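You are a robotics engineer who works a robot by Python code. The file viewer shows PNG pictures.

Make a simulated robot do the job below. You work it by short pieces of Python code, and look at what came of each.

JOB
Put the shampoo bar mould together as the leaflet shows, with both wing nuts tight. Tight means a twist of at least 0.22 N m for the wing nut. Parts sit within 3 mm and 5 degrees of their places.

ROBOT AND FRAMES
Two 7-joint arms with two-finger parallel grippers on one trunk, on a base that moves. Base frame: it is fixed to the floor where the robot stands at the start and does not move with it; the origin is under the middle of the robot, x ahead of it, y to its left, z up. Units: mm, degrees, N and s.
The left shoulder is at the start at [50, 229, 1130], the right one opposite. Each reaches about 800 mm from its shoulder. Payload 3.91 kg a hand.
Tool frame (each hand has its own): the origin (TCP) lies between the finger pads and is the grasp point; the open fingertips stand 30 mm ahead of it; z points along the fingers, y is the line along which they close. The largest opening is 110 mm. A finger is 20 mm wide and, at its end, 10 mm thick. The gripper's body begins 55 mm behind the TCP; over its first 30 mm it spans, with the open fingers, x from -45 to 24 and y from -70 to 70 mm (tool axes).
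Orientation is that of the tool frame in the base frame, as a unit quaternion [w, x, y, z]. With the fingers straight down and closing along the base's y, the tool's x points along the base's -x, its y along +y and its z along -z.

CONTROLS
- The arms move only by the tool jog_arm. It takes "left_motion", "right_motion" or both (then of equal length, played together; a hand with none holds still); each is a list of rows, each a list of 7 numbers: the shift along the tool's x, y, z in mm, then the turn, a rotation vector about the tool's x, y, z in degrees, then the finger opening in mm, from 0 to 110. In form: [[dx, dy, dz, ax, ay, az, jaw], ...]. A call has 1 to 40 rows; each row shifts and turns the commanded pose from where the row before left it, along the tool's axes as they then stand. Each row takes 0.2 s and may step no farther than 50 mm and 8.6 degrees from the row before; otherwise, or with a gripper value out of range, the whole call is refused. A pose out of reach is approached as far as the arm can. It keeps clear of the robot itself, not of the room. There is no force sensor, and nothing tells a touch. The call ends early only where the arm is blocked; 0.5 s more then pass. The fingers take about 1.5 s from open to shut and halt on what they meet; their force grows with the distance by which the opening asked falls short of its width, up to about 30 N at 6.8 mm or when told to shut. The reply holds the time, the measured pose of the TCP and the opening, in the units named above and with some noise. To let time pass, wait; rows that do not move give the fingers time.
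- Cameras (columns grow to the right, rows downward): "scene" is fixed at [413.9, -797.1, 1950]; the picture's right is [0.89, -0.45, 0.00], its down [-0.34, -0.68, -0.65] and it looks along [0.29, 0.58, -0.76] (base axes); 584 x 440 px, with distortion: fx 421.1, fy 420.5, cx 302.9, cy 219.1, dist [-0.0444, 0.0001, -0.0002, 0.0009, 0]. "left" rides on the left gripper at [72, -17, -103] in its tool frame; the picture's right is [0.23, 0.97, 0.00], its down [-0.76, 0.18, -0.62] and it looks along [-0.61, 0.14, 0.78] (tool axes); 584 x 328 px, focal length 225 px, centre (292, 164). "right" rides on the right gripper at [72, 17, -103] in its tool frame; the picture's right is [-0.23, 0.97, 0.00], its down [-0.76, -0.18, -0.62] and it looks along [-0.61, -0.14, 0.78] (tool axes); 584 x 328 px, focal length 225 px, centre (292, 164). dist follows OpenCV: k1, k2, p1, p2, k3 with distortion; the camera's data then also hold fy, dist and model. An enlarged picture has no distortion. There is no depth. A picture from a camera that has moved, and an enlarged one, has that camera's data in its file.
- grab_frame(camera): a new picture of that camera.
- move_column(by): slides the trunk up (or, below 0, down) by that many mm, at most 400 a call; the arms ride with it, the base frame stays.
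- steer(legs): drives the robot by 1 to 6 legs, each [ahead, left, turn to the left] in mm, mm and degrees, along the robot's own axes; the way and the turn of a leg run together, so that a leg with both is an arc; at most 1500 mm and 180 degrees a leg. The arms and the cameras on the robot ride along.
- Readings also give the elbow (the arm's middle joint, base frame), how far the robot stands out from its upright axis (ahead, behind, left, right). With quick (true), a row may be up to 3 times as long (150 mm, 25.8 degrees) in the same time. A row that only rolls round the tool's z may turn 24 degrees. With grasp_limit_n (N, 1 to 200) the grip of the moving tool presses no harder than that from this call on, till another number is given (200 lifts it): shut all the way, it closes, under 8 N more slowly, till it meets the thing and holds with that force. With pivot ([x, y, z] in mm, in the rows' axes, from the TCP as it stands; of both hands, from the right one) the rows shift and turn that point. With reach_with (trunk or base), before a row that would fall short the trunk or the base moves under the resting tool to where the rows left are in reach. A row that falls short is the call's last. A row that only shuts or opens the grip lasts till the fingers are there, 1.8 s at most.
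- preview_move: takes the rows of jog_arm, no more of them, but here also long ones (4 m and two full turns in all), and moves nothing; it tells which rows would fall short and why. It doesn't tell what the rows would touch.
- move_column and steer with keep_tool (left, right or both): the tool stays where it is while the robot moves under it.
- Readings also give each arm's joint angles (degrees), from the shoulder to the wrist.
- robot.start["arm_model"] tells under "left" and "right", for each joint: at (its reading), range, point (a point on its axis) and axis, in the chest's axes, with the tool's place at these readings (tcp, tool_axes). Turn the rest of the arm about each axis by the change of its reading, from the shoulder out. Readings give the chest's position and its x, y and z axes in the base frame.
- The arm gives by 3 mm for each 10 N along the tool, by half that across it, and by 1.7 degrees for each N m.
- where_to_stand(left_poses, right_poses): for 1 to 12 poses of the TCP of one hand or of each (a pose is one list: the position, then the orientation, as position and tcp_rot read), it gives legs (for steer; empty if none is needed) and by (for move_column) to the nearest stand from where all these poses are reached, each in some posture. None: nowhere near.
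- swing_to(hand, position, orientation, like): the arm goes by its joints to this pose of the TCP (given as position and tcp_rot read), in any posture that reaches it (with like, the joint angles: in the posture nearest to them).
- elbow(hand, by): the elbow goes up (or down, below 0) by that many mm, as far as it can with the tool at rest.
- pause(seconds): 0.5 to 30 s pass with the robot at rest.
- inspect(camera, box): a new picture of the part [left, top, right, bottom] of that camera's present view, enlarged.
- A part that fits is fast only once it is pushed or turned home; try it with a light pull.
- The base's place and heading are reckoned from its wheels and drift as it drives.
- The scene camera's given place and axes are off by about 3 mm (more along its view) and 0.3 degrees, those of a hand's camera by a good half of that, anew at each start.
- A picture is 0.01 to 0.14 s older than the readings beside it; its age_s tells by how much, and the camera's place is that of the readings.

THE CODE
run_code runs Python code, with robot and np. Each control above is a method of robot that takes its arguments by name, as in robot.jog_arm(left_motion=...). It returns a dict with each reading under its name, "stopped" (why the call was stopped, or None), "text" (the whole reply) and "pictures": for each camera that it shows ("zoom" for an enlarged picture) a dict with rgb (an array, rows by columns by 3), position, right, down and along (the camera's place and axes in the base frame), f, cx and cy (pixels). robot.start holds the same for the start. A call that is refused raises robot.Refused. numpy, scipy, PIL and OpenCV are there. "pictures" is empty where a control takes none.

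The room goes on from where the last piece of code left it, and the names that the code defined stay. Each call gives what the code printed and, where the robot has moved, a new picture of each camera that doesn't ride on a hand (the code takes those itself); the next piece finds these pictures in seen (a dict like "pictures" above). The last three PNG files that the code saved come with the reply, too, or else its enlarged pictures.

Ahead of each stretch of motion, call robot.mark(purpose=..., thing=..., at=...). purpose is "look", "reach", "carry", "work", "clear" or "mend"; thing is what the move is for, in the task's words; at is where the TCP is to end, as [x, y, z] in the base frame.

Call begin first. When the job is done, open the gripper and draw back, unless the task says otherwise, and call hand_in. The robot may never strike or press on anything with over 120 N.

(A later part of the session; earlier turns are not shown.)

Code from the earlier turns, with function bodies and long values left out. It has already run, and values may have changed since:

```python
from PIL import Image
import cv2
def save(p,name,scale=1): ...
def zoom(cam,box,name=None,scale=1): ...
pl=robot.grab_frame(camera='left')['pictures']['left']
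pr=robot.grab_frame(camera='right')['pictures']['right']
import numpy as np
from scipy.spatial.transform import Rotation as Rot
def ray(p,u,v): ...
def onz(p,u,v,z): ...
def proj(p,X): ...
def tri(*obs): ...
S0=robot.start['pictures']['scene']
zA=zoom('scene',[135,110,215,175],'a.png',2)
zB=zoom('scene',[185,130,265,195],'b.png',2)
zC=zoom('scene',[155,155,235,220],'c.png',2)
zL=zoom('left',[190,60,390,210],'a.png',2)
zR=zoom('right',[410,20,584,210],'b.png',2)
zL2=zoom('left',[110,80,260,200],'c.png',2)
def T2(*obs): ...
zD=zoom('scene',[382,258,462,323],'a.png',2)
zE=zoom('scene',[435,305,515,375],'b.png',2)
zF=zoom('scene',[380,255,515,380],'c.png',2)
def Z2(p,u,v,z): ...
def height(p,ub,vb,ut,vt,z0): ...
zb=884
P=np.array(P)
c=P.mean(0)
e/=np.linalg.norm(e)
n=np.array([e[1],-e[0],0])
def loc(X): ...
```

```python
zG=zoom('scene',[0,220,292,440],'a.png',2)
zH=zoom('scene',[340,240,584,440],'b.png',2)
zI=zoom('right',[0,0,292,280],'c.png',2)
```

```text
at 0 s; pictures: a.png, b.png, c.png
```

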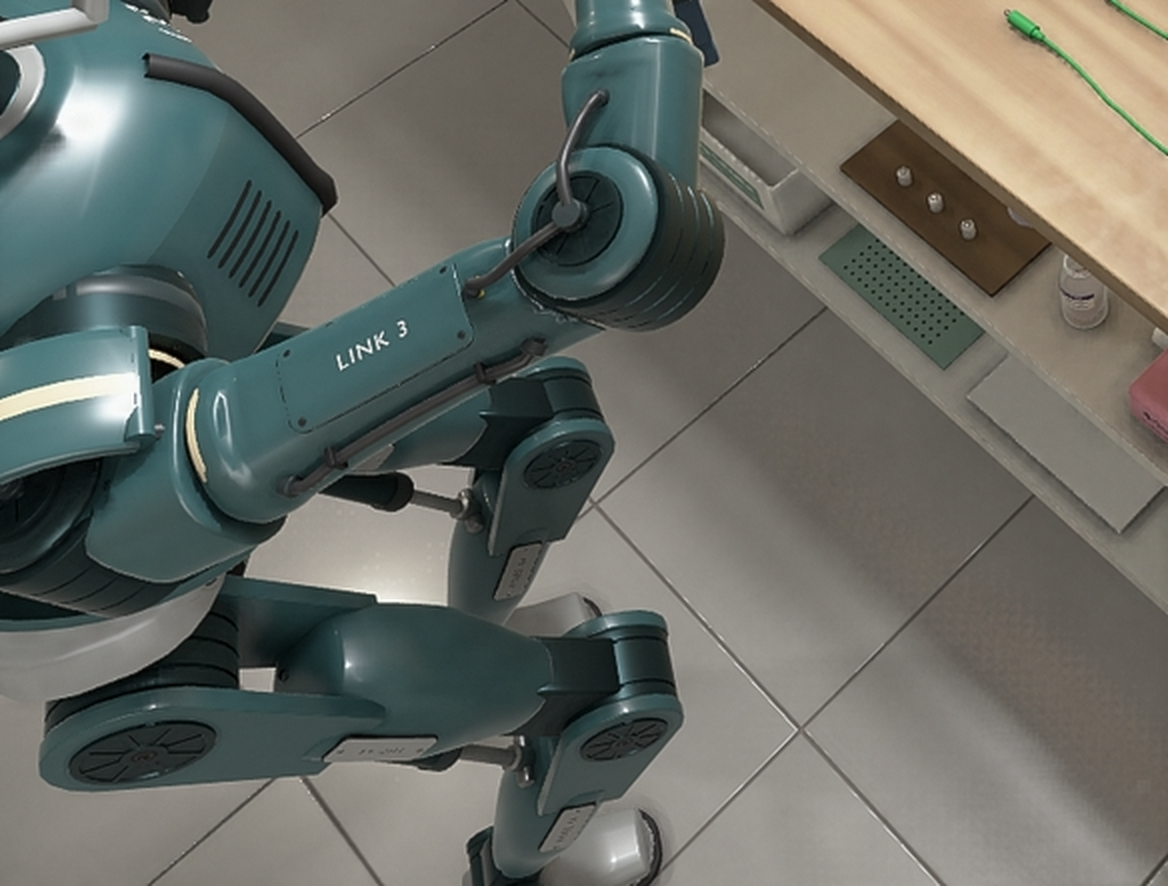

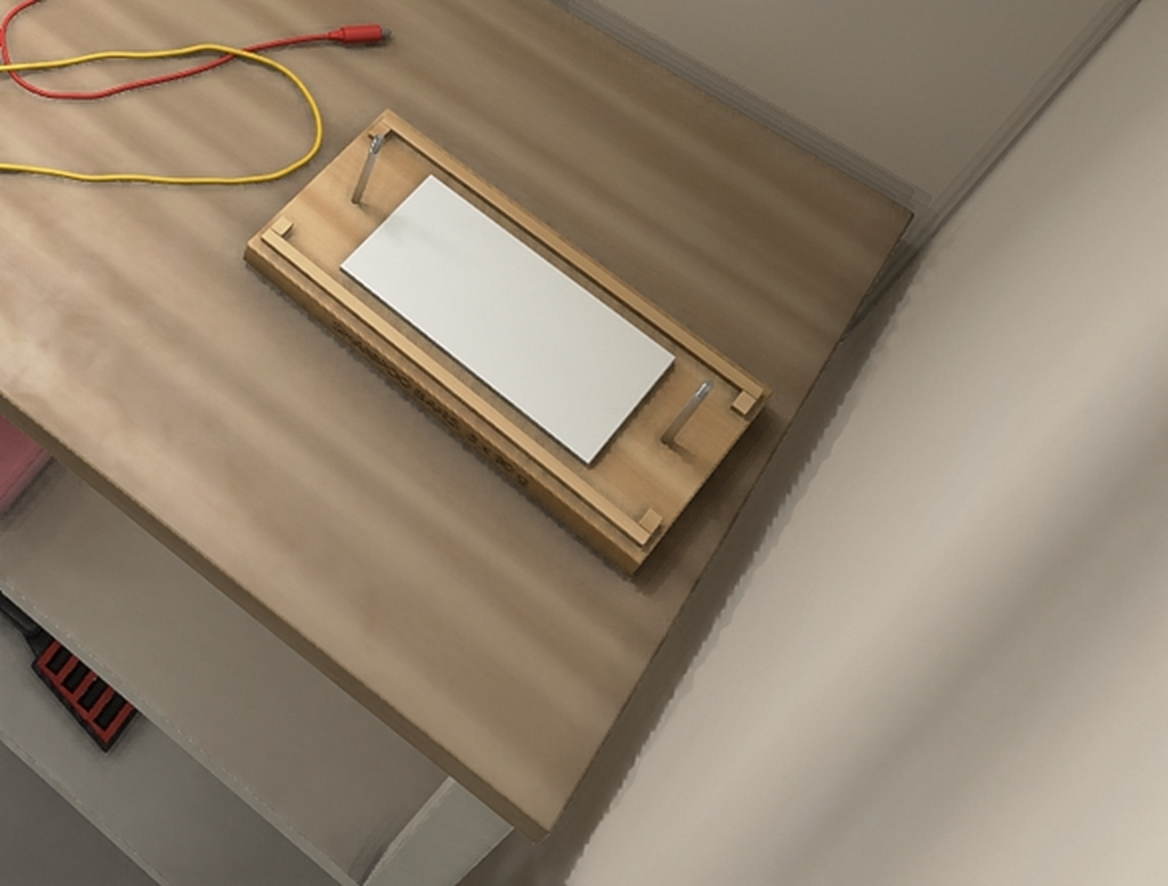

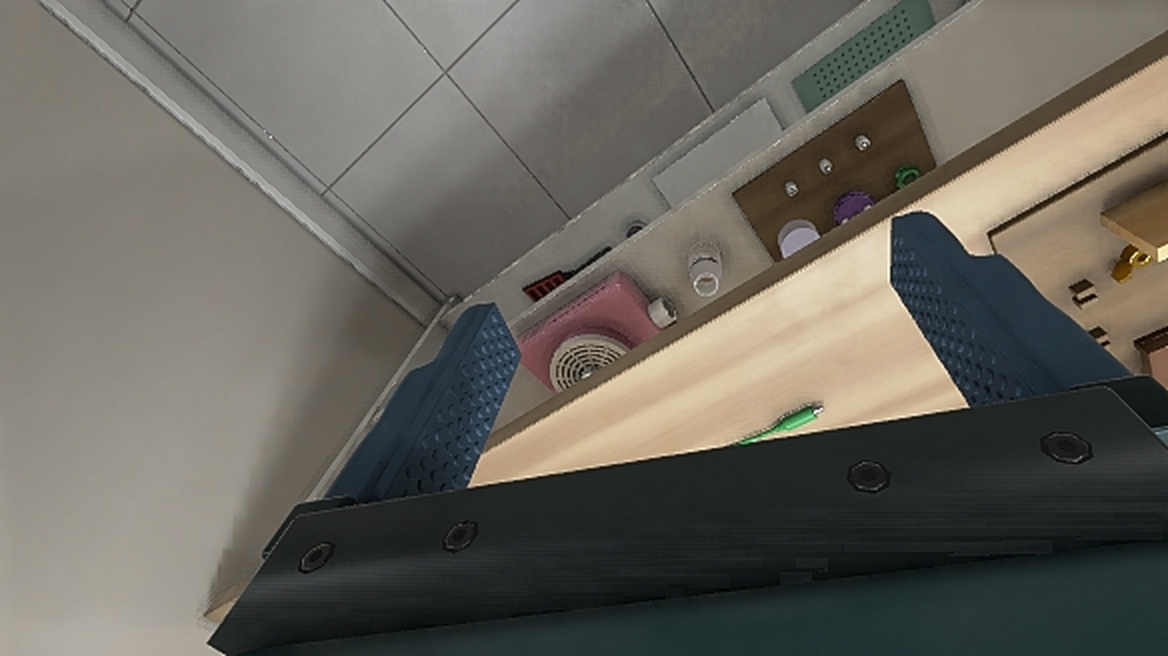

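```python
def ony(p,u,v,y):
    o,d=ray(p,u/2,v/2); return o+d*(y-o[1])/d[1]
for y in (-80,-110,-150): print('knee',ony(zG,680,700,y), 'chest', ony(zG,335,200,y))
print('toe',Z2(zG,660,850,20),Z2(zG,600,610,20))
TH=np.radians(22.0)
A=np.array([np.cos(TH),np.sin(TH),0]);B=np.array([-np.sin(TH),np.cos(TH),0])
def ab(X): X=np.array(X,float); return np.array([X@A,X@B,X[2]])
for uv in [(128,22),(322,195),(440,302)]: print('floor line',ab(Z2(zI,*uv,0)))
for uv in [(40,0),(250,185),(420,328)]: print('skirt top',ab(Z2(zI,*uv,100)))
print('table',ab(Z2(zH,548,829,862)),ab(Z2(zH,914,213,862)),ab(Z2(zH,0,388,862)), ab(Z2(zG,790,0,862)),ab(Z2(zG,1168,310,862)))
print('wall corner', T2((zH,1137,0),(zH,1137,0.1))[1] if 0 else '')
o,d=ray(zH,1137/2,0); 
for a in (1050,1070,1090,1110): t=(a-o@A)/(d@A); print(ab(o+t*d))
print(ab(c), ab(S0['position']))
```

```text
knee [167.18 -80.   221.89] chest [ 187.98  -80.   1134.32]
knee [ 177.5  -110.    294.19] chest [ 197.43 -110.   1168.44]
knee [ 191.26 -150.    390.58] chest [ 210.04 -150.   1213.94]
toe [  78.12 -140.68   20.  ] [ 80.4  148.22  20.  ]
floor line [-199.98 -999.23    0.  ]
floor line [  198.04 -1000.68     0.  ]
floor line [  534.07 -1006.15     0.  ]
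skirt top [ -255.56 -1011.94   100.  ]
skirt top [  111.89 -1027.98   100.  ]
skirt top [  536.9  -1030.48   100.  ]
table [  521.13 -1001.04   862.  ] [ 1046.67 -1005.77   862.  ] [ 525.68 -607.69  862.  ] [539.32  -3.78 862.  ] [ 529.4  -464.21  862.  ]
wall corner 
[ 1050.   -1023.84  1117.18]
[ 1070.   -1026.53  1099.92]
[ 1090.   -1029.22  1082.65]
[ 1110.   -1031.91  1065.39]
[ 773.84 -829.34  889.  ] [  85.16 -894.11 1950.  ]
at 0 s; pictures: none, as the robot has not moved
```

```python
import time
for i in range(4):
    r=robot.grab_frame(camera='right'); p=r['pictures']['right']
    print(p['position'],p['along'].round(4).tolist(),p['right'].round(4).tolist(),{k:v for k,v in r.items() if k not in('pictures',)})
r=robot.preview_move(right_motion=[[-50,0,0,0,0,0,110],[0,0,0,0,0,90,110]]); print(r)
print(ab(Z2(pl,996,62,862)), ab(Z2(pl,4,218,862)),ab(Z2(pr,1100,10,862)))
```

```text
[ 344.1   43.9 1211. ] [0.6074, -0.141, -0.7818] [0.2275, 0.9738, 0.001] {'stopped': None, 'text': 'taken', 'taken': ''}
[ 344.1   43.9 1211. ] [0.6074, -0.141, -0.7818] [0.2275, 0.9738, 0.001] {'stopped': None, 'text': 'taken', 'taken': ''}
[ 344.1   43.9 1211. ] [0.6074, -0.141, -0.7818] [0.2275, 0.9738, 0.001] {'stopped': None, 'text': 'taken', 'taken': ''}
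[ 344.1   43.9 1211. ] [0.6074, -0.141, -0.7818] [0.2275, 0.9738, 0.001] {'stopped': None, 'text': 'taken', 'taken': ''}
{'stopped': None, 'text': 'every row is in reach', 'every row is in reach': '', 'pictures': {}}
[528.47 617.42 862.  ] [ 522.57 -237.17  862.  ] [540.98 168.22 862.  ]
at 0 s; pictures: scene
```

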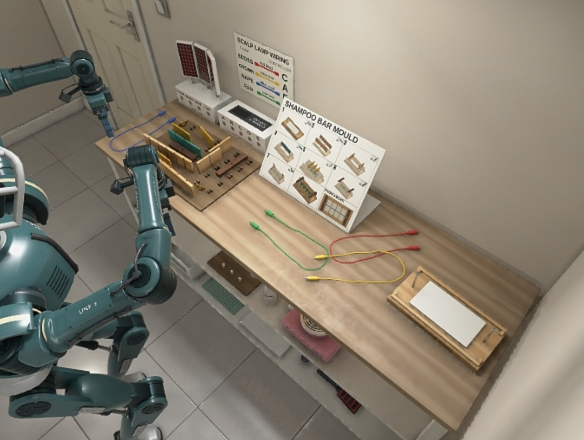

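```python
zt=870
def S(p,u,v,z): return ab(Z2(p,u,v,z))
def seg(n,X,Y): d=(Y-X)[:2]; print(n,X,Y,'mid',(X+Y)/2,'len %.1f ang %.1f'%(np.linalg.norm(d),np.degrees(np.arctan2(d[1],d[0]))))
seg('S2 front',S(zA,795,717,925),S(zA,150,333,925)); seg('S2 thick',S(zA,795,717,925),S(zA,818,698,925))
print('S2 grooves',[S(zA,u,v,925)[1].round(1) for u,v in [(715,668),(696,657),(582,590),(571,583),(467,521),(456,514),(352,453),(342,447),(241,387),(222,376)]])
print('heights',height(zA,835,866,795,717,zt),height(zB,249,606,213,457,zt),height(zA,950,668,922,540,zt))
seg('S1 front',S(zC,533,433,925),S(zC,110,140-20,925)); seg('S1 L',S(zL,178,357,925),S(zL,705,303,925))
seg('E1',S(zB,213,457,925),S(zB,522,252,925)); seg('E1t',S(zB,213,457,925),S(zB,197,446,925))
seg('E2',S(zB,376,299,925),S(zB,661,99,925))
seg('teal',S(zA,922,541,920),S(zA,482,261,920))
seg('Y2',S(zA,776,338,920),S(zA,545,182,920))
seg('Y3',S(zA,1100,425,920),S(zA,926,230,920))
seg('Y1',S(zL,467,367,920),S(zL,741,333,920)); print(S(zA,515,692,920))
seg('bar1',S(zA,820,672,888),S(zA,501,463,888));seg('bar1w',S(zA,820,672,888),S(zA,884,628,888)); print(S(zA,688,543,888))
seg('bar2',S(zB,514,613,888),S(zB,890,352,888));seg('bar2w',S(zB,514,613,888),S(zB,456,575,888)); print(S(zB,677,459,888), height(zB,525,660,514,613,zt))
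print('nut1',S(zC,662,441,882),S(zC,603,390,893),S(zC,710,445,893)); print('nut2',S(zA,700,188,882),S(zA,645,187,893),S(zA,742,140,893))
print('box',S(zB,1122,345,862),height(zB,1122,345,1115,128,862))
print('leaflet',S(zB,1043,610,862), ab(onz(S0,348,232,862)))
o,d=ray(S0,285,96); 
for z in (1100,1150,1200): print(ab(o+d*(z-o[2])/d[2]))
```

```text
S2 front [678.16 167.17 925.  ] [660.83 437.67 925.  ] mid [669.49 302.42 925.  ] len 271.1 ang 93.7
S2 thick [678.16 167.17 925.  ] [687.14 168.51 925.  ] mid [682.65 167.84 925.  ] len 9.1 ang 8.5
S2 grooves [np.float64(199.2), np.float64(206.7), np.float64(252.5), np.float64(257.2), np.float64(300.4), np.float64(305.2), np.float64(349.1), np.float64(353.4), np.float64(397.3), np.float64(405.6)]
heights (array([566.02, 409.12, 870.  ]), array([566.16, 409.1 , 924.94])) (array([588.22, 392.75, 870.  ]), array([588.72, 392.67, 924.43])) (array([620.18, 473.93, 870.  ]), array([620.97, 473.8 , 917.14]))
S1 front [601.23  67.13 925.  ] [602.15 245.01 925.  ] mid [601.69 156.07 925.  ] len 177.9 ang 89.7
S1 L [610.32 126.57 925.  ] [618.03 332.81 925.  ] mid [614.18 229.69 925.  ] len 206.4 ang 87.9
E1 [692.61 142.96 925.  ] [803.25 144.18 925.  ] mid [747.93 143.57 925.  ] len 110.6 ang 0.6
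E1t [692.61 142.96 925.  ] [692.61 149.59 925.  ] mid [692.61 146.28 925.  ] len 6.6 ang 90.0
E2 [763.61 159.44 925.  ] [874.   164.79 925.  ] mid [818.81 162.11 925.  ] len 110.5 ang 2.8
teal [751.12 203.3  920.  ] [747.75 399.04 920.  ] mid [749.43 301.17 920.  ] len 195.8 ang 91.0
Y2 [781.72 305.4  920.  ] [783.5  415.89 920.  ] mid [782.61 360.65 920.  ] len 110.5 ang 89.1
Y3 [817.43 204.49 920.  ] [843.27 312.11 920.  ] mid [830.35 258.3  920.  ] len 110.7 ang 76.5
Y1 [635.47 236.2  920.  ] [636.47 345.83 920.  ] mid [635.97 291.02 920.  ] len 109.6 ang 89.5
[637.33 237.81 920.  ]
bar1 [716.23 215.04 888.  ] [713.47 357.33 888.  ] mid [714.85 286.19 888.  ] len 142.3 ang 91.1
bar1w [716.23 215.04 888.  ] [740.17 216.07 888.  ] mid [728.2  215.56 888.  ] len 24.0 ang 2.5
[726.86 287.53 888.  ]
bar2 [727.64  70.51 888.  ] [868.43  70.85 888.  ] mid [798.04  70.68 888.  ] len 140.8 ang 0.1
bar2w [727.64  70.51 888.  ] [727.25  93.62 888.  ] mid [727.44  82.07 888.  ] len 23.1 ang 91.0
[798.49  82.98 888.  ] (array([648.65, 338.28, 870.  ]), array([648.32, 338.35, 887.63]))
nut1 [643.38  79.45 882.  ] [639.67  95.81 893.  ] [644.93  58.84 893.  ]
nut2 [838.91 425.65 882.  ] [820.39 425.14 893.  ] [854.97 421.59 893.  ]
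box [933.87  46.13 862.  ] (array([848.58, 392.61, 862.  ]), array([851.88, 391.39, 940.71]))
leaflet [840.39 -15.18 862.  ] [ 840.16 -433.14  862.  ]
[1023.29    9.57 1100.  ]
[ 968.1   -43.58 1150.  ]
[ 912.92  -96.74 1200.  ]
at 0 s; pictures: none, as the robot has not moved
```

```python
def W(a,b,z): return a*A+b*B+np.array([0,0,z],float)
def Rz(d): return Rot.from_euler('z',d,degrees=True).as_matrix()
D0=np.diag([-1.,1,-1])
def Ry(yaw): return Rz(22+yaw)@D0
def q2R(q): return Rot.from_quat([q[1],q[2],q[3],q[0]]).as_matrix()
def yawof(R): return (np.degrees(np.arctan2(-R[1,0],-R[0,0]))-22+270)%360-270
LAST={}
def rep(r,short=False):
    LAST.update(r)
    R=q2R(r['right_tcp_rot']); z=R[:,2]
    print('t',r['time_s'],'stop',r['stopped'],'| R ab',ab(r['right_position']),'yaw %.2f tilt(a,b) %.2f %.2f'%(yawof(R),np.degrees(z@A),np.degrees(z@B)),'jaw',r['right_opening'])
    if not short:
        x,y,h=r['robot x, y, heading']
        print('   joints',np.array(r['right_joint angles']),'elbow',ab(r['right_elbow']),'robot',ab([x,y,0])[:2],round(h-22,2),'chest z',r['chest position'][2],'out',r['stands out'])
    return r
robot.mark(purpose='reach',thing='near side wall',at=W(666,156,1109).tolist())
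tgt=W(250,130,0); v=Rz(-11)@tgt/np.sinc(11/180)
r=rep(robot.steer(legs=[[float(v[0]),float(v[1]),22.0]])); print(r['text'])
```

```text
t 2.5 stop None | R ab [ 666.65  155.92 1109.8 ] yaw -0.32 tilt(a,b) 0.00 0.00 jaw 110.0
   joints [ 106.8    8.5  -79.6   84.8  -74.2  103.8 -100.2] elbow [ 594.03 -125.79 1224.  ] robot [252.55 134.16] -0.4 chest z 1129.6 out [461.0, 295.0, 542.0, 315.0]
time_s: 2.5
left_position: [334.8, 784.1, 1147.3]
left_tcp_rot: [0.0, -0.187, 0.982, 0.0]
left_opening: 110.0
left_joint angles: [6.2, 127.9, -2.2, 96.1, 128.0, -90.7, 3.4]
left_elbow: [52.2, 672.6, 1319.9]
right_position: [559.7, 394.3, 1109.8]
right_tcp_rot: [0.0, -0.188, 0.982, 0.0]
right_opening: 110.0
right_joint angles: [106.8, 8.5, -79.6, 84.8, -74.2, 103.8, -100.2]
right_elbow: [597.9, 105.9, 1224.0]
trunk travel left (down, up): [-350.0, 153.0]
robot x, y, heading: [183.9, 219.0, 21.6]
stands out: [461.0, 295.0, 542.0, 315.0]
chest position: [184.2, 215.6, 1129.6]
chest axes: [[0.9299, 0.3678, -0.0002], [-0.3678, 0.9299, -0.0004], [0.0001, 0.0004, 1.0]]
at 2 s; pictures: scene
```

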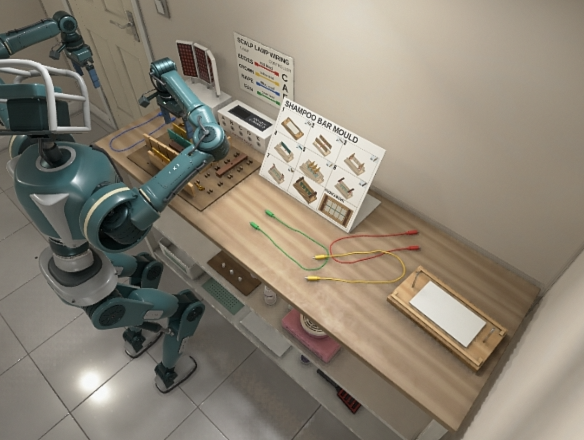

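```python
from scipy.spatial.transform import Slerp
CMD={'p':np.array(LAST['right_position'],float),'R':q2R(LAST['right_tcp_rot']),'jaw':110.}
def resync(r=None):
    r=r or LAST
    CMD['p']=np.array(r['right_position'],float); CMD['R']=Ry(yawof(q2R(r['right_tcp_rot'])))
resync()
def plan(wps,v=40.,w=8.0,rad=25.,acc=2.0,start=None):
    """wps: list of (p,yaw or R or None,jaw or None); rounded polyline, eased ends"""
    st=start or CMD
    P=[st['p'].copy()];Rs=[st['R'].copy()];J=[st['jaw']]
    for p,y,j in wps:
        P.append(P[-1].copy() if p is None else np.array(p,float))
        Rs.append(Rs[-1] if y is None else (Ry(y) if np.isscalar(y) else y)); J.append(J[-1] if j is None else float(j))
    n=len(P)-1
    cost=[max(np.linalg.norm(P[i+1]-P[i])/v,np.degrees(Rot.from_matrix(Rs[i].T@Rs[i+1]).magnitude())/w,abs(J[i+1]-J[i])/16.,1e-3) for i in range(n)]
    cum=np.r_[0,np.cumsum(cost)]; T=cum[-1]
    N=int(np.ceil(T+acc)); ta=min(acc,N/2); vv=T/(N-ta)
    def s(t): return vv*t*t/(2*ta) if t<ta else (T-vv*(N-t)**2/(2*ta) if t>N-ta else vv*(t-ta/2))
    sl=Slerp(cum,Rot.from_matrix(np.array(Rs)))
    def lin(x): return np.array([np.interp(x,cum,[p[k] for p in P]) for k in range(3)])
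    def pos(x):
        for i in range(1,n):
            l0=np.linalg.norm(P[i]-P[i-1]);l1=np.linalg.norm(P[i+1]-P[i])
            if l0<1e-6 or l1<1e-6: continue
            rr=min(rad,l0/2,l1/2); x0=cum[i]-rr/l0*cost[i-1]; x1=cum[i]+rr/l1*cost[i]
            if x0<x<x1:
                u=(x-x0)/(x1-x0); return (1-u)**2*lin(x0)+2*u*(1-u)*P[i]+u*u*lin(x1)
        return lin(x)
    rows=[];p0=P[0];R0=Rs[0]
    for t in range(1,N+1):
        x=min(max(s(t),0),T) if t<N else T; p1=pos(x);R1=sl(x).as_matrix()
        rows.append([float(q) for q in np.r_[R0.T@(p1-p0),Rot.from_matrix(R0.T@R1).as_rotvec(degrees=True),np.interp(x,cum,J)]]); p0,R0=p1,R1
    return rows,dict(p=P[-1],R=Rs[-1],jaw=J[-1])
def go(wps,v=40.,w=8.0,rad=25.,acc=2.0,short=False,**kw):
    rows,end=plan(wps,v,w,rad,acc)
    assert len(rows)<=40,len(rows)
    pv=robot.preview_move(right_motion=rows)
    if 'every row is in reach' not in pv['text']:
        print('PREVIEW',pv['text']); raise RuntimeError('not in reach')
    r=robot.jog_arm(right_motion=rows,**kw); CMD.update(end); rep(r,short)
    print('   cmd',ab(CMD['p']),'err',ab(np.array(r['right_position'])-CMD['p']))
    return r
def grab(cam='right'): return robot.grab_frame(camera=cam)['pictures'][cam]
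p=grab(); save(p,'a.png',2); pT0=p
zT0=zoom('right',[180,0,584,200],'b.png',2)
robot.mark(purpose='reach',thing='near side wall',at=W(606,202,990).tolist())
r=go([(W(606,202,990),-90,34)])
p=grab(); save(p,'c.png',2)
```

```text
t 6.0 stop None | R ab [606.74 201.16 989.3 ] yaw -90.40 tilt(a,b) -0.03 -0.16 jaw 33.5
   joints [105.5   3.2 -95.8  97.6 -75.3  83.4   2.6] elbow [ 597.25  -98.61 1207.7 ] robot [252.88 134.46] -0.4 chest z 1127.1 out [415.0, 295.0, 542.0, 295.0]
   cmd [606. 202. 990.] err [ 0.74 -0.84 -0.7 ]
at 6 s; pictures: scene, a.png, b.png, c.png
```

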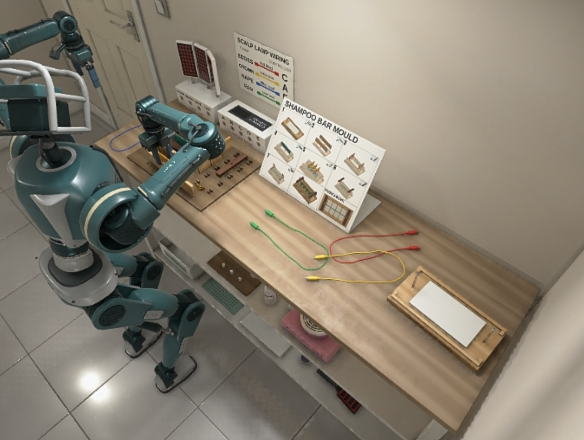

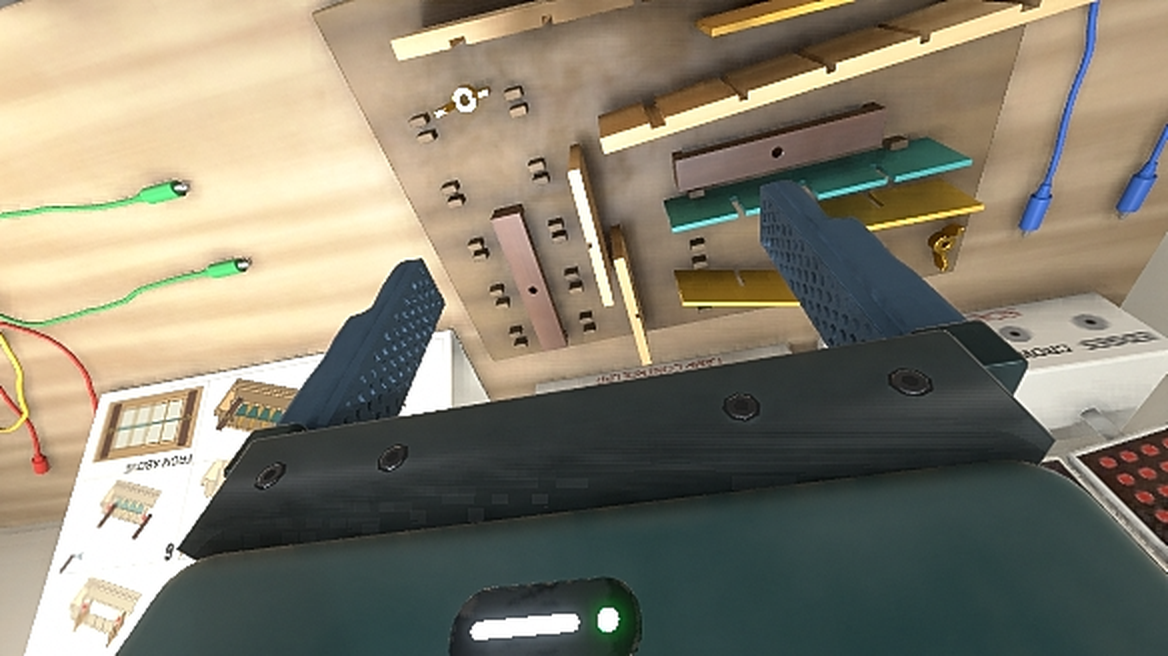

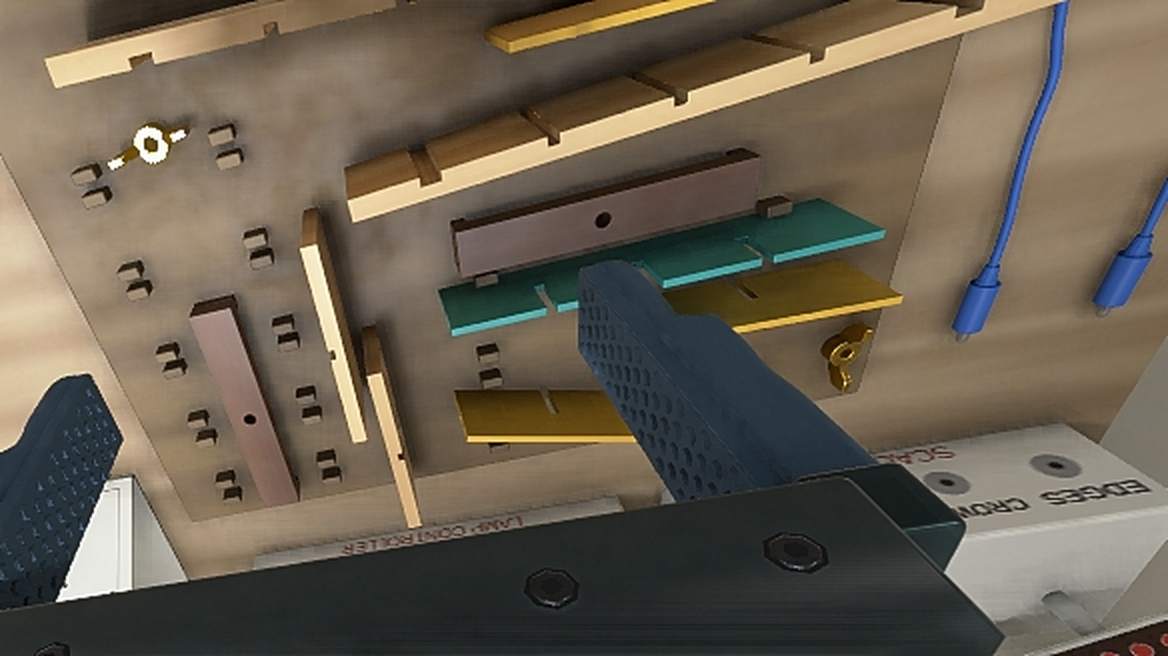

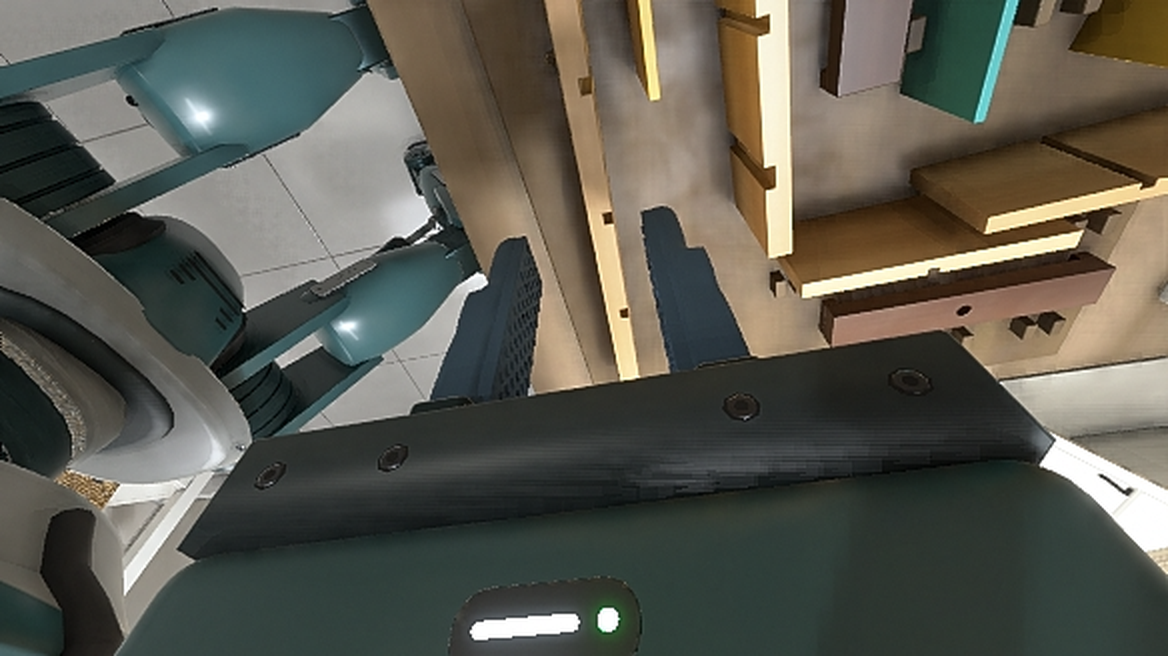

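```python
from PIL import ImageDraw
def hires(cam,box,k=4):
    """stitch enlarged tiles into one pinhole picture of k times the size"""
    Wd,Hd=(584,440) if cam=='scene' else (584,328)
    tw,th=Wd/k*0.9,Hd/k*0.9
    nx=int(np.ceil((box[2]-box[0])/tw)); ny=int(np.ceil((box[3]-box[1])/th))
    xs=np.linspace(box[0],box[2],nx+1); ys=np.linspace(box[1],box[3],ny+1)
    base=robot.start['pictures']['scene'] if cam=='scene' else dict(f=225.1,cx=292.,cy=164.)
    f=base['f']*k; cx=(base['cx']-box[0])*k; cy=(base['cy']-box[1])*k
    w,h=int((box[2]-box[0])*k),int((box[3]-box[1])*k)
    acc=np.zeros((h,w,3));wt=np.zeros((h,w))
    for i in range(nx):
        for j in range(ny):
            mx,my=(xs[i]+xs[i+1])/2,(ys[j]+ys[j+1])/2
            hw,hh=Wd/k/2/1.04,Hd/k/2/1.04
            mx=min(max(mx,hw),Wd-hw);my=min(max(my,hh),Hd-hh)
            z=zoom(cam,[mx-hw,my-hh,mx+hw,my+hh]); s=f/z['f']
            M=np.array([[s,0,cx-s*z['cx']+0.5*s-0.5],[0,s,cy-s*z['cy']+0.5*s-0.5]])
            H_,W_=z['rgb'].shape[:2]
            m=np.outer(np.minimum(np.arange(H_),np.arange(H_)[::-1]).clip(0,20),np.minimum(np.arange(W_),np.arange(W_)[::-1]).clip(0,20)).astype(np.float32)+1e-3
            mm=cv2.warpAffine(m,M,(w,h)); acc+=cv2.warpAffine(z['rgb'],M,(w,h),flags=cv2.INTER_CUBIC,borderMode=cv2.BORDER_REPLICATE)*mm[...,None]; wt+=mm
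    o=dict(z); o.update(rgb=(acc/np.maximum(wt,1e-9)[...,None]).clip(0,255).astype(np.uint8),f=f,cx=cx,cy=cy); return o
def rect(p,O,ex,ey,xr,yr,res=8,name=None,step=10,segs=None):
    """view of plane O+x*ex+y*ey; x to the right, y up; ticks in mm"""
    w=int(abs(xr[1]-xr[0])*res);h=int(abs(yr[1]-yr[0])*res); sx=np.sign(xr[1]-xr[0]); sy=np.sign(yr[1]-yr[0])
    xs=xr[0]+sx*(np.arange(w)+.5)/res; ys=yr[1]-sy*(np.arange(h)+.5)/res
    X=O+xs[None,:,None]*ex+ys[:,None,None]*ey
    uv=proj(p,X.reshape(-1,3)).reshape(h,w,2).astype(np.float32)-0.5
    im=cv2.remap(p['rgb'],uv[...,0],uv[...,1],cv2.INTER_CUBIC)
    if name:
        I=Image.fromarray(im);d=ImageDraw.Draw(I,'RGBA')
        for x in np.arange(np.ceil(min(xr)/step)*step,max(xr),step):
            u=abs(x-xr[0])*res; d.line([u,0,u,h],fill=(0,255,255,70)); d.text((u+2,2),'%g'%x,fill=(0,255,255,255))
        for y in np.arange(np.ceil(min(yr)/step)*step,max(yr),step):
            v=abs(yr[1]-y)*res; d.line([0,v,w,v],fill=(0,255,255,70)); d.text((2,v+2),'%g'%y,fill=(0,255,255,255))
        for s_ in (segs or []):
            d.line([abs(s_[0]-xr[0])*res,abs(yr[1]-s_[1])*res,abs(s_[2]-xr[0])*res,abs(yr[1]-s_[3])*res],fill=(255,0,0,200))
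        I.save(name)
    return im
def top(p,z,ar,br,res=8,name='a.png',**k): return rect(p,np.array([0,0,z],float),B,A,(br[1],br[0]),ar,res,name,**k)
def mount(p,r):
    R=q2R(r['right_tcp_rot']); return R.T@(p['position']-np.array(r['right_position'])), np.round(R.T@np.c_[p['right'],p['down'],p['along']],4).T.tolist()
print(mount(p,LAST)); print(mount(pr,robot.start))
t0=time.time(); h1=hires('right',[220,0,420,200],4); print(time.time()-t0)
save(h1,'a.png',1.3)
_=top(h1,925,(580,700),(130,275),8,'b.png')
_=top(zT0,925,(590,890),(50,450),3,'c.png',step=20)
```

```text
(array([  73.13,   16.65, -101.51]), [[-0.2266, 0.974, -0.0006], [-0.7625, -0.1778, -0.622], [-0.6059, -0.1404, 0.783]])
(array([  71.6,   17.8, -101.9]), [[-0.2275, 0.9738, -0.001], [-0.7611, -0.1785, -0.6236], [-0.6074, -0.141, 0.7818]])
6.111664533615112
at 6 s; pictures: a.png, b.png, c.png
```

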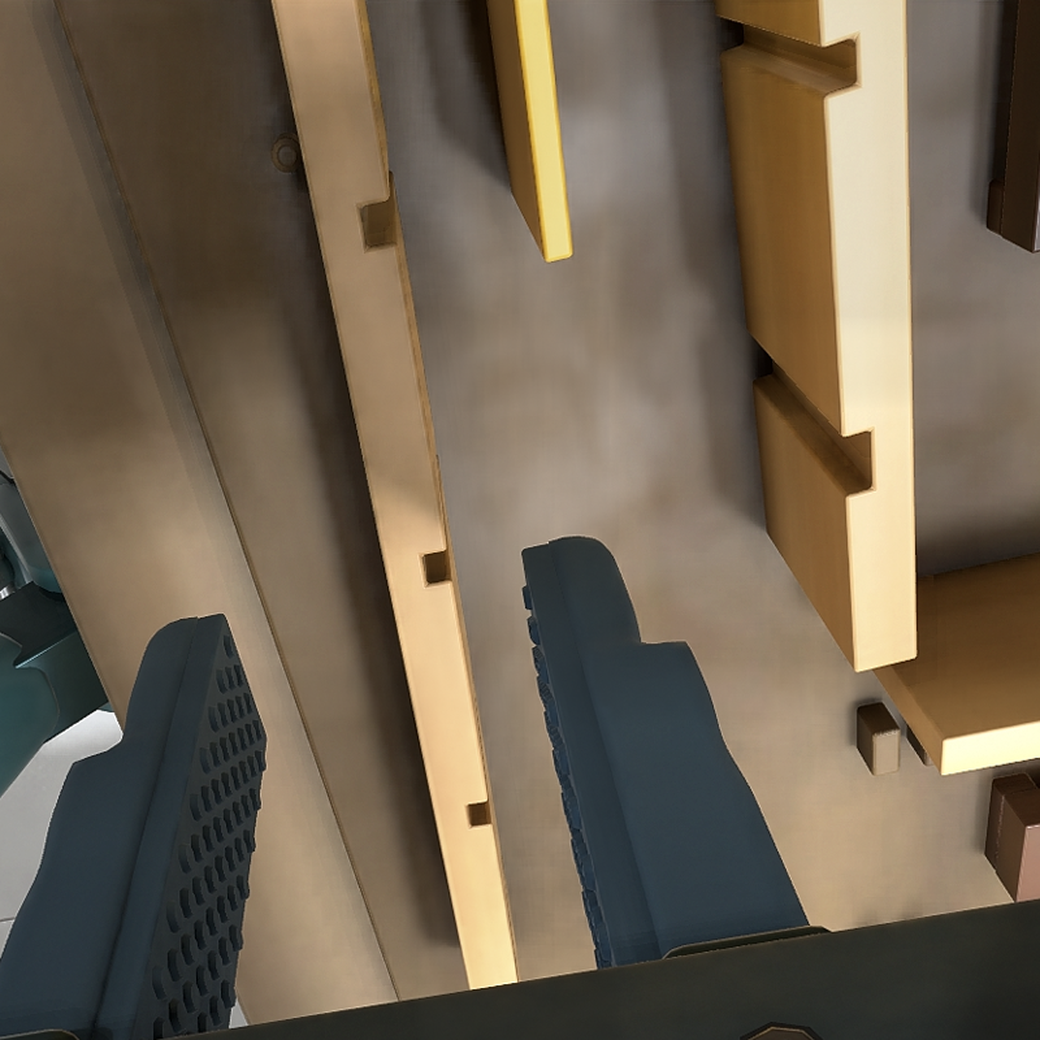

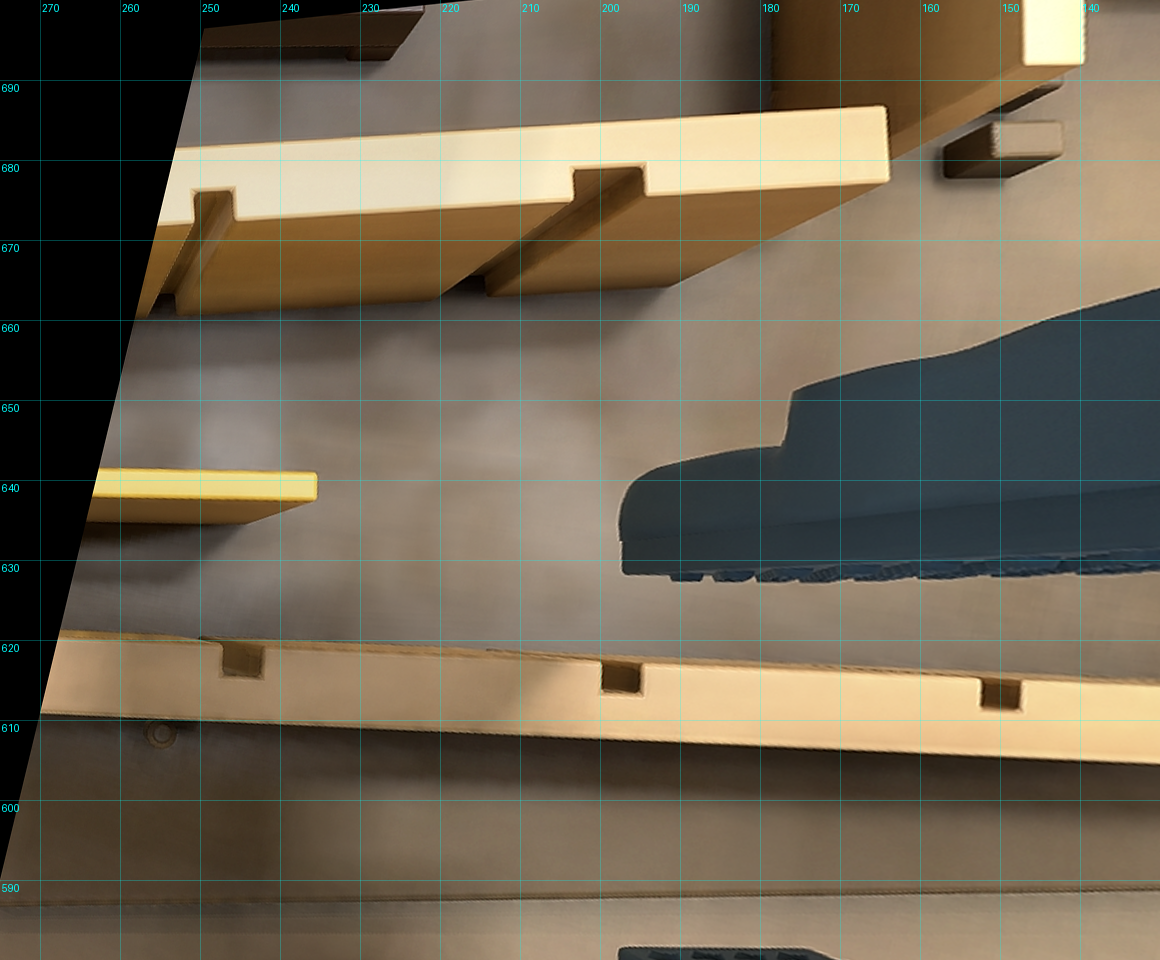

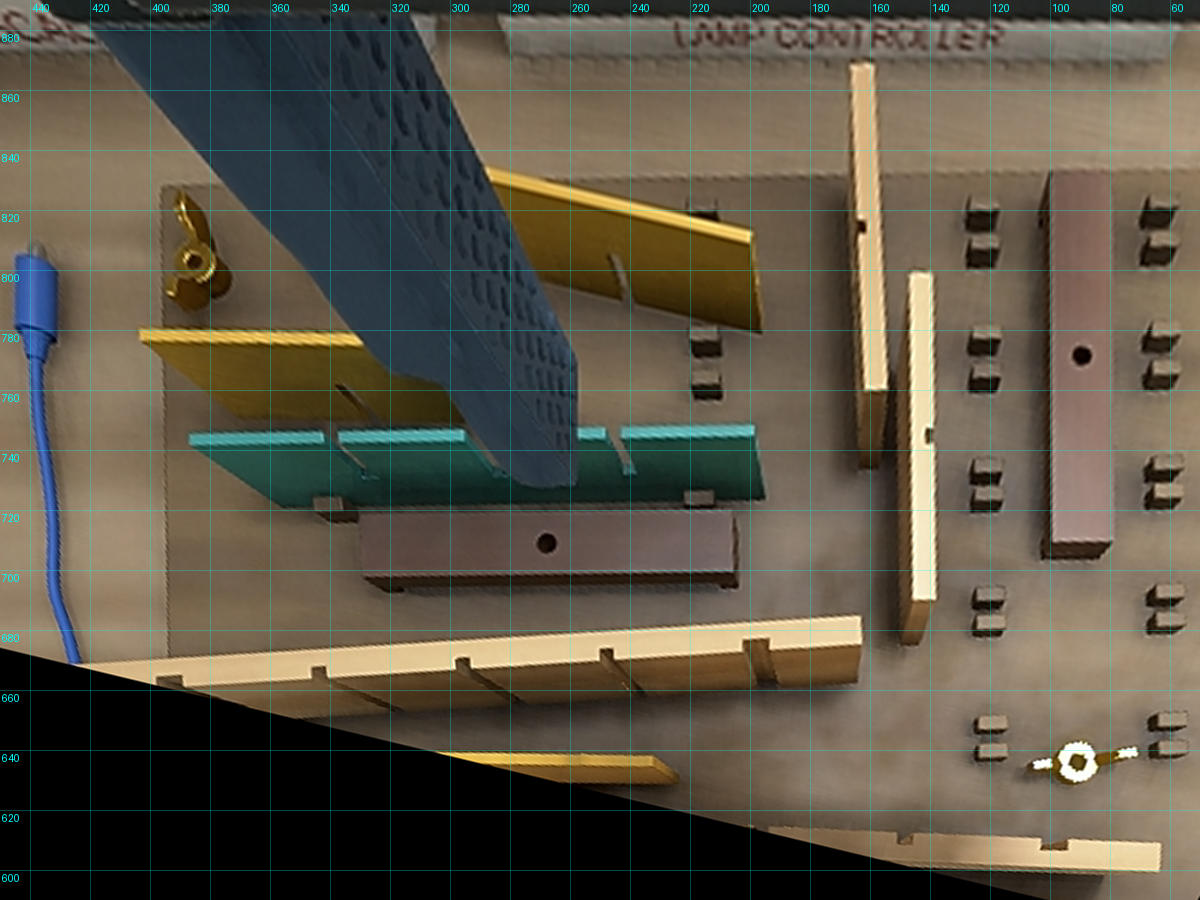

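```python
def caminfo(p):
    M=np.c_[p['right'],p['down'],p['along']]
    return ab(p['position']), np.round(M.T.ravel(),4).tolist()
print(caminfo(p))
for i in range(3):
    r=rep(robot.pause(seconds=0.5)); q=grab(); print(caminfo(q)); print(mount(q,r)); print(np.abs(q['rgb'].astype(float)-p['rgb']).mean())
```

```text
(array([ 623.94,  274.45, 1090.6 ]), [0.989, 0.1479, 0.0007, 0.1151, -0.7727, 0.6242, 0.0929, -0.6172, -0.7812])
t 6.5 stop None | R ab [606.74 201.16 989.4 ] yaw -90.24 tilt(a,b) -0.03 -0.16 jaw 33.5
   joints [105.5   3.2 -95.8  97.6 -75.3  83.4   2.6] elbow [ 597.25  -98.61 1207.7 ] robot [252.88 134.46] -0.4 chest z 1127.1 out [415.0, 295.0, 542.0, 295.0]
(array([ 623.85,  274.49, 1090.7 ]), [0.989, 0.1483, 0.0006, 0.1154, -0.7726, 0.6242, 0.0931, -0.6172, -0.7812])
(array([  73.12,   16.76, -101.51]), [[-0.2289, 0.9735, -0.0005], [-0.7621, -0.1796, -0.622], [-0.6056, -0.1419, 0.783]])
2.6996376962913464
t 7.0 stop None | R ab [606.74 201.16 989.4 ] yaw -90.24 tilt(a,b) -0.03 -0.16 jaw 33.5
   joints [105.5   3.2 -95.8  97.6 -75.3  83.4   2.6] elbow [ 597.25  -98.61 1207.7 ] robot [252.88 134.46] -0.4 chest z 1127.1 out [415.0, 295.0, 542.0, 295.0]
(array([ 623.85,  274.49, 1090.7 ]), [0.989, 0.1483, 0.0007, 0.1154, -0.7726, 0.6242, 0.0931, -0.6172, -0.7812])
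(array([  73.12,   16.76, -101.51]), [[-0.2289, 0.9735, -0.0006], [-0.7621, -0.1796, -0.622], [-0.6056, -0.1419, 0.783]])
2.0403789397483014
t 7.5 stop None | R ab [606.74 201.16 989.4 ] yaw -90.24 tilt(a,b) -0.03 -0.16 jaw 33.5
   joints [105.5   3.2 -95.8  97.6 -75.3  83.4   2.6] elbow [ 597.25  -98.61 1207.7 ] robot [252.88 134.46] -0.4 chest z 1127.1 out [415.0, 295.0, 542.0, 295.0]
(array([ 623.85,  274.49, 1090.7 ]), [0.989, 0.1483, 0.0006, 0.1154, -0.7726, 0.6242, 0.0931, -0.6172, -0.7812])
(array([  73.12,   16.76, -101.51]), [[-0.2289, 0.9735, -0.0005], [-0.7621, -0.1796, -0.622], [-0.6056, -0.1419, 0.783]])
10.496888573337788
at 8 s; pictures: scene
```

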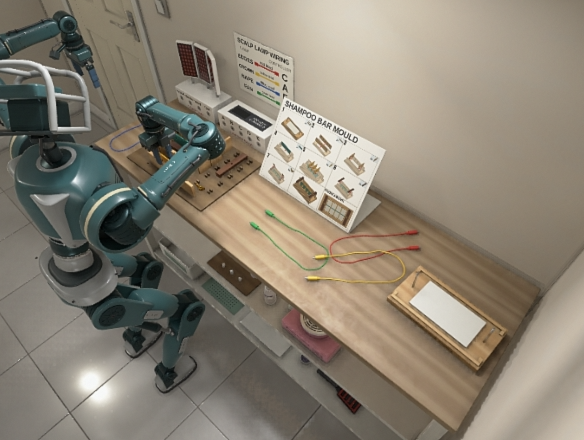

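```python
MR=np.array([[-0.2275,0.9738,-0.0008],[-0.7619,-0.1786,-0.6226],[-0.6063,-0.1411,0.7826]]).T
U_,_,V_=np.linalg.svd(MR); MR=U_@V_
MP=np.array([72.2,17.0,-101.6])
def toolcam(p):
    o=dict(p); o.update(position=MP.copy(),right=MR[:,0],down=MR[:,1],along=MR[:,2]); return o
def tcp_from_cam(p):
    R=np.c_[p['right'],p['down'],p['along']]@MR.T; return p['position']-R@MP,R
t1=toolcam(h1)
for uv in [(523,549),(222,614),(267,745)]: print(onz(t1,uv[0]/1.3,uv[1]/1.3,30))
tR=toolcam(zT0)
for uv in [(580,268),(581,346),(92,376),(123,438)]: print(Z2(tR,*uv,30))
ex,ey,ez=np.eye(3)
_=rect(t1,np.array([0,0,30.]),ey,ex,(-45,45),(-35,25),12,'a.png',step=5)
_=rect(t1,np.array([0,-16.75,0.]),ex,ez,(-30,30),(40,-40),12,'b.png',step=5)
_=rect(tR,np.array([0,55,0.]),ex,ez,(-30,30),(40,-40),12,'c.png',step=5)
```

```text
[11.21 21.03 30.  ]
[ 11.25 -16.48  30.  ]
[ -8.53 -16.52  30.  ]
[11.14 57.17 30.  ]
[-7.23 57.58 30.  ]
[ 10.62 -52.2   30.  ]
[ -7.28 -52.49  30.  ]
at 8 s; pictures: a.png, b.png, c.png
```

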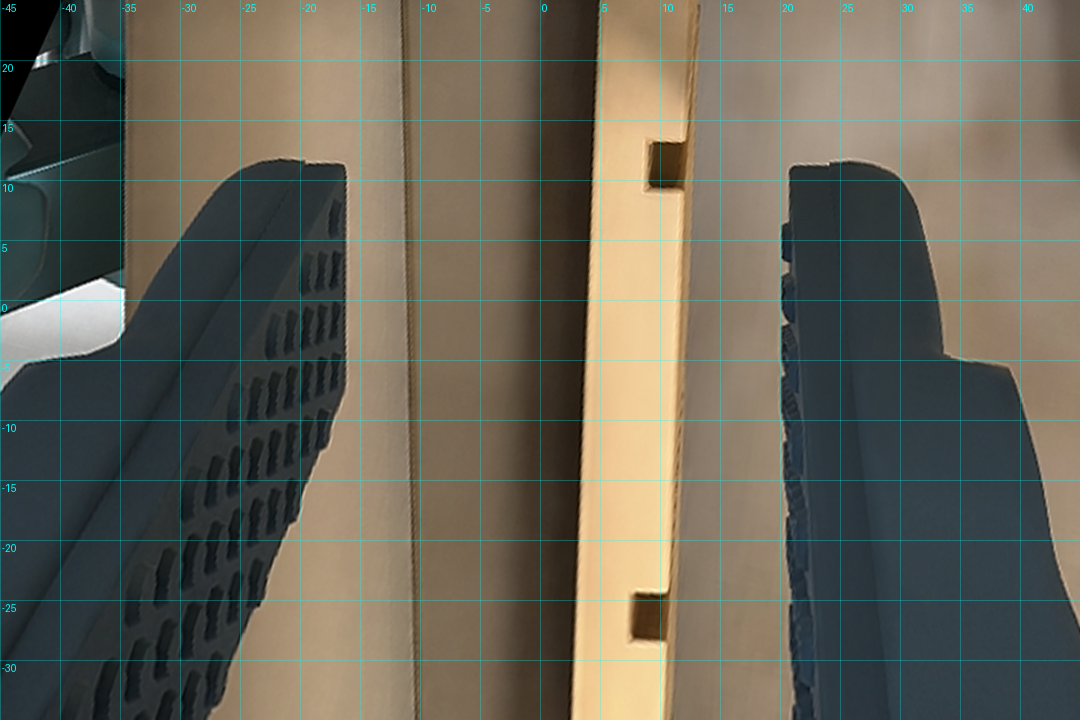

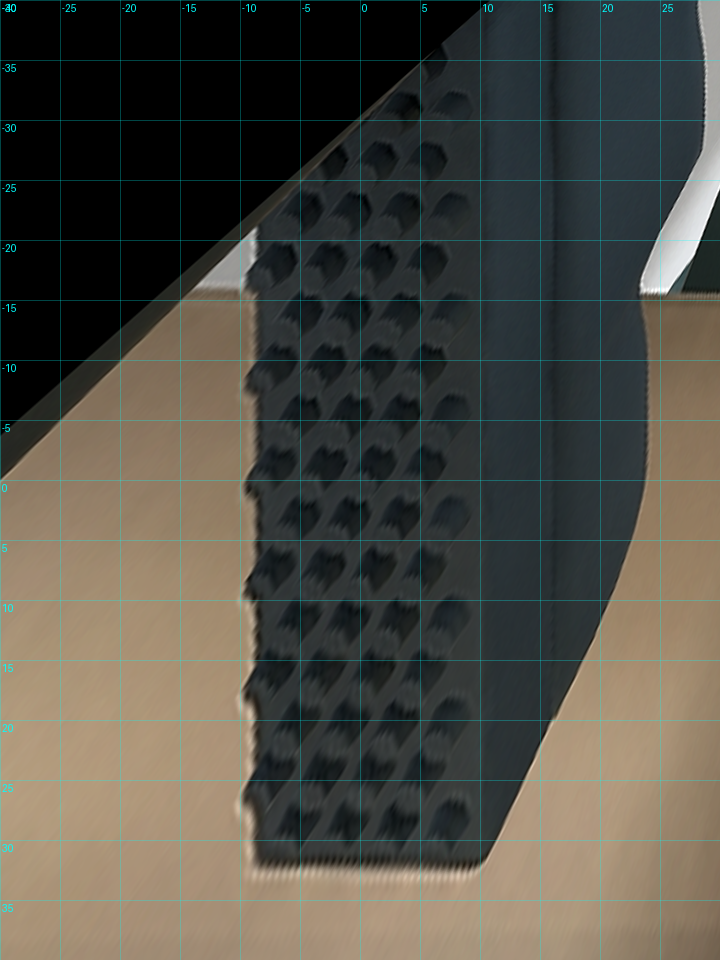

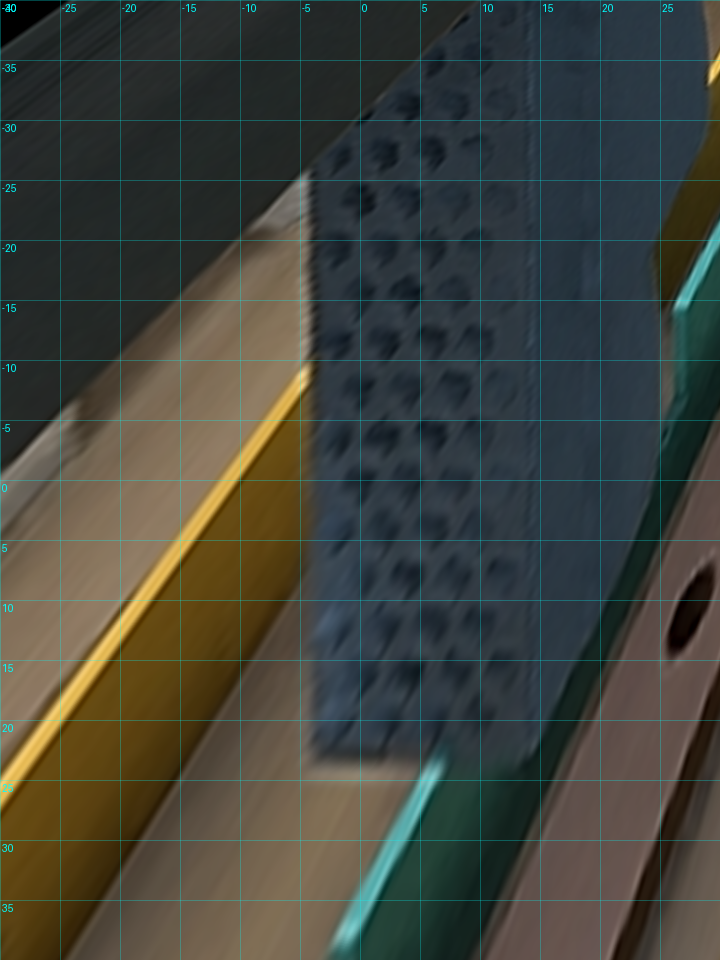

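```python
GOFF=np.array([0.7,2.3,0.])
def cur(p):
    t,R=tcp_from_cam(p); return t+R@GOFF,R
def corr(p,X,yaw):
    """commanded pose that brings the grasp point to X with this yaw, in the frame of picture p"""
    G,R=cur(p); dy=yaw-yawof(R)
    return CMD['p']+(np.array(X)-G), Rz(dy)@CMD['R']
G,R=cur(h1); print(ab(G),yawof(R),np.degrees(R[:,2]@A),np.degrees(R[:,2]@B))
P1,R1=corr(h1,W(612.3,196.4,922),-92.74); print(ab(P1),yawof(R1))
robot.mark(purpose='reach',thing='near side wall',at=P1.tolist())
r=go([(P1+[0,0,40],R1,28),(P1,None,24)],v=25)
h2=hires('right',[220,0,400,200],4); save(h2,'a.png',1.2)
_=rect(toolcam(h2),np.array([0,0,-1.]),ey,ex,(-35,35),(-25,70),10,'b.png',step=5)
```

```text
[608.77 202.84 989.16] -90.33955139901883 -0.030581951929206482 -0.11605664310006358
[609.53 195.56 922.84] -92.40044860098118
t 9.2 stop None | R ab [609.09 195.25 922.8 ] yaw -92.46 tilt(a,b) -0.13 -0.22 jaw 23.8
   joints [  99.5    3.2 -102.    98.7  -82.1   77.5    5.8] elbow [ 607.36  -95.47 1176.2 ] robot [252.88 134.46] -0.4 chest z 1127.1 out [418.0, 295.0, 542.0, 295.0]
   cmd [609.53 195.56 922.84] err [-0.44 -0.31 -0.04]
at 9 s; pictures: scene, a.png, b.png
```

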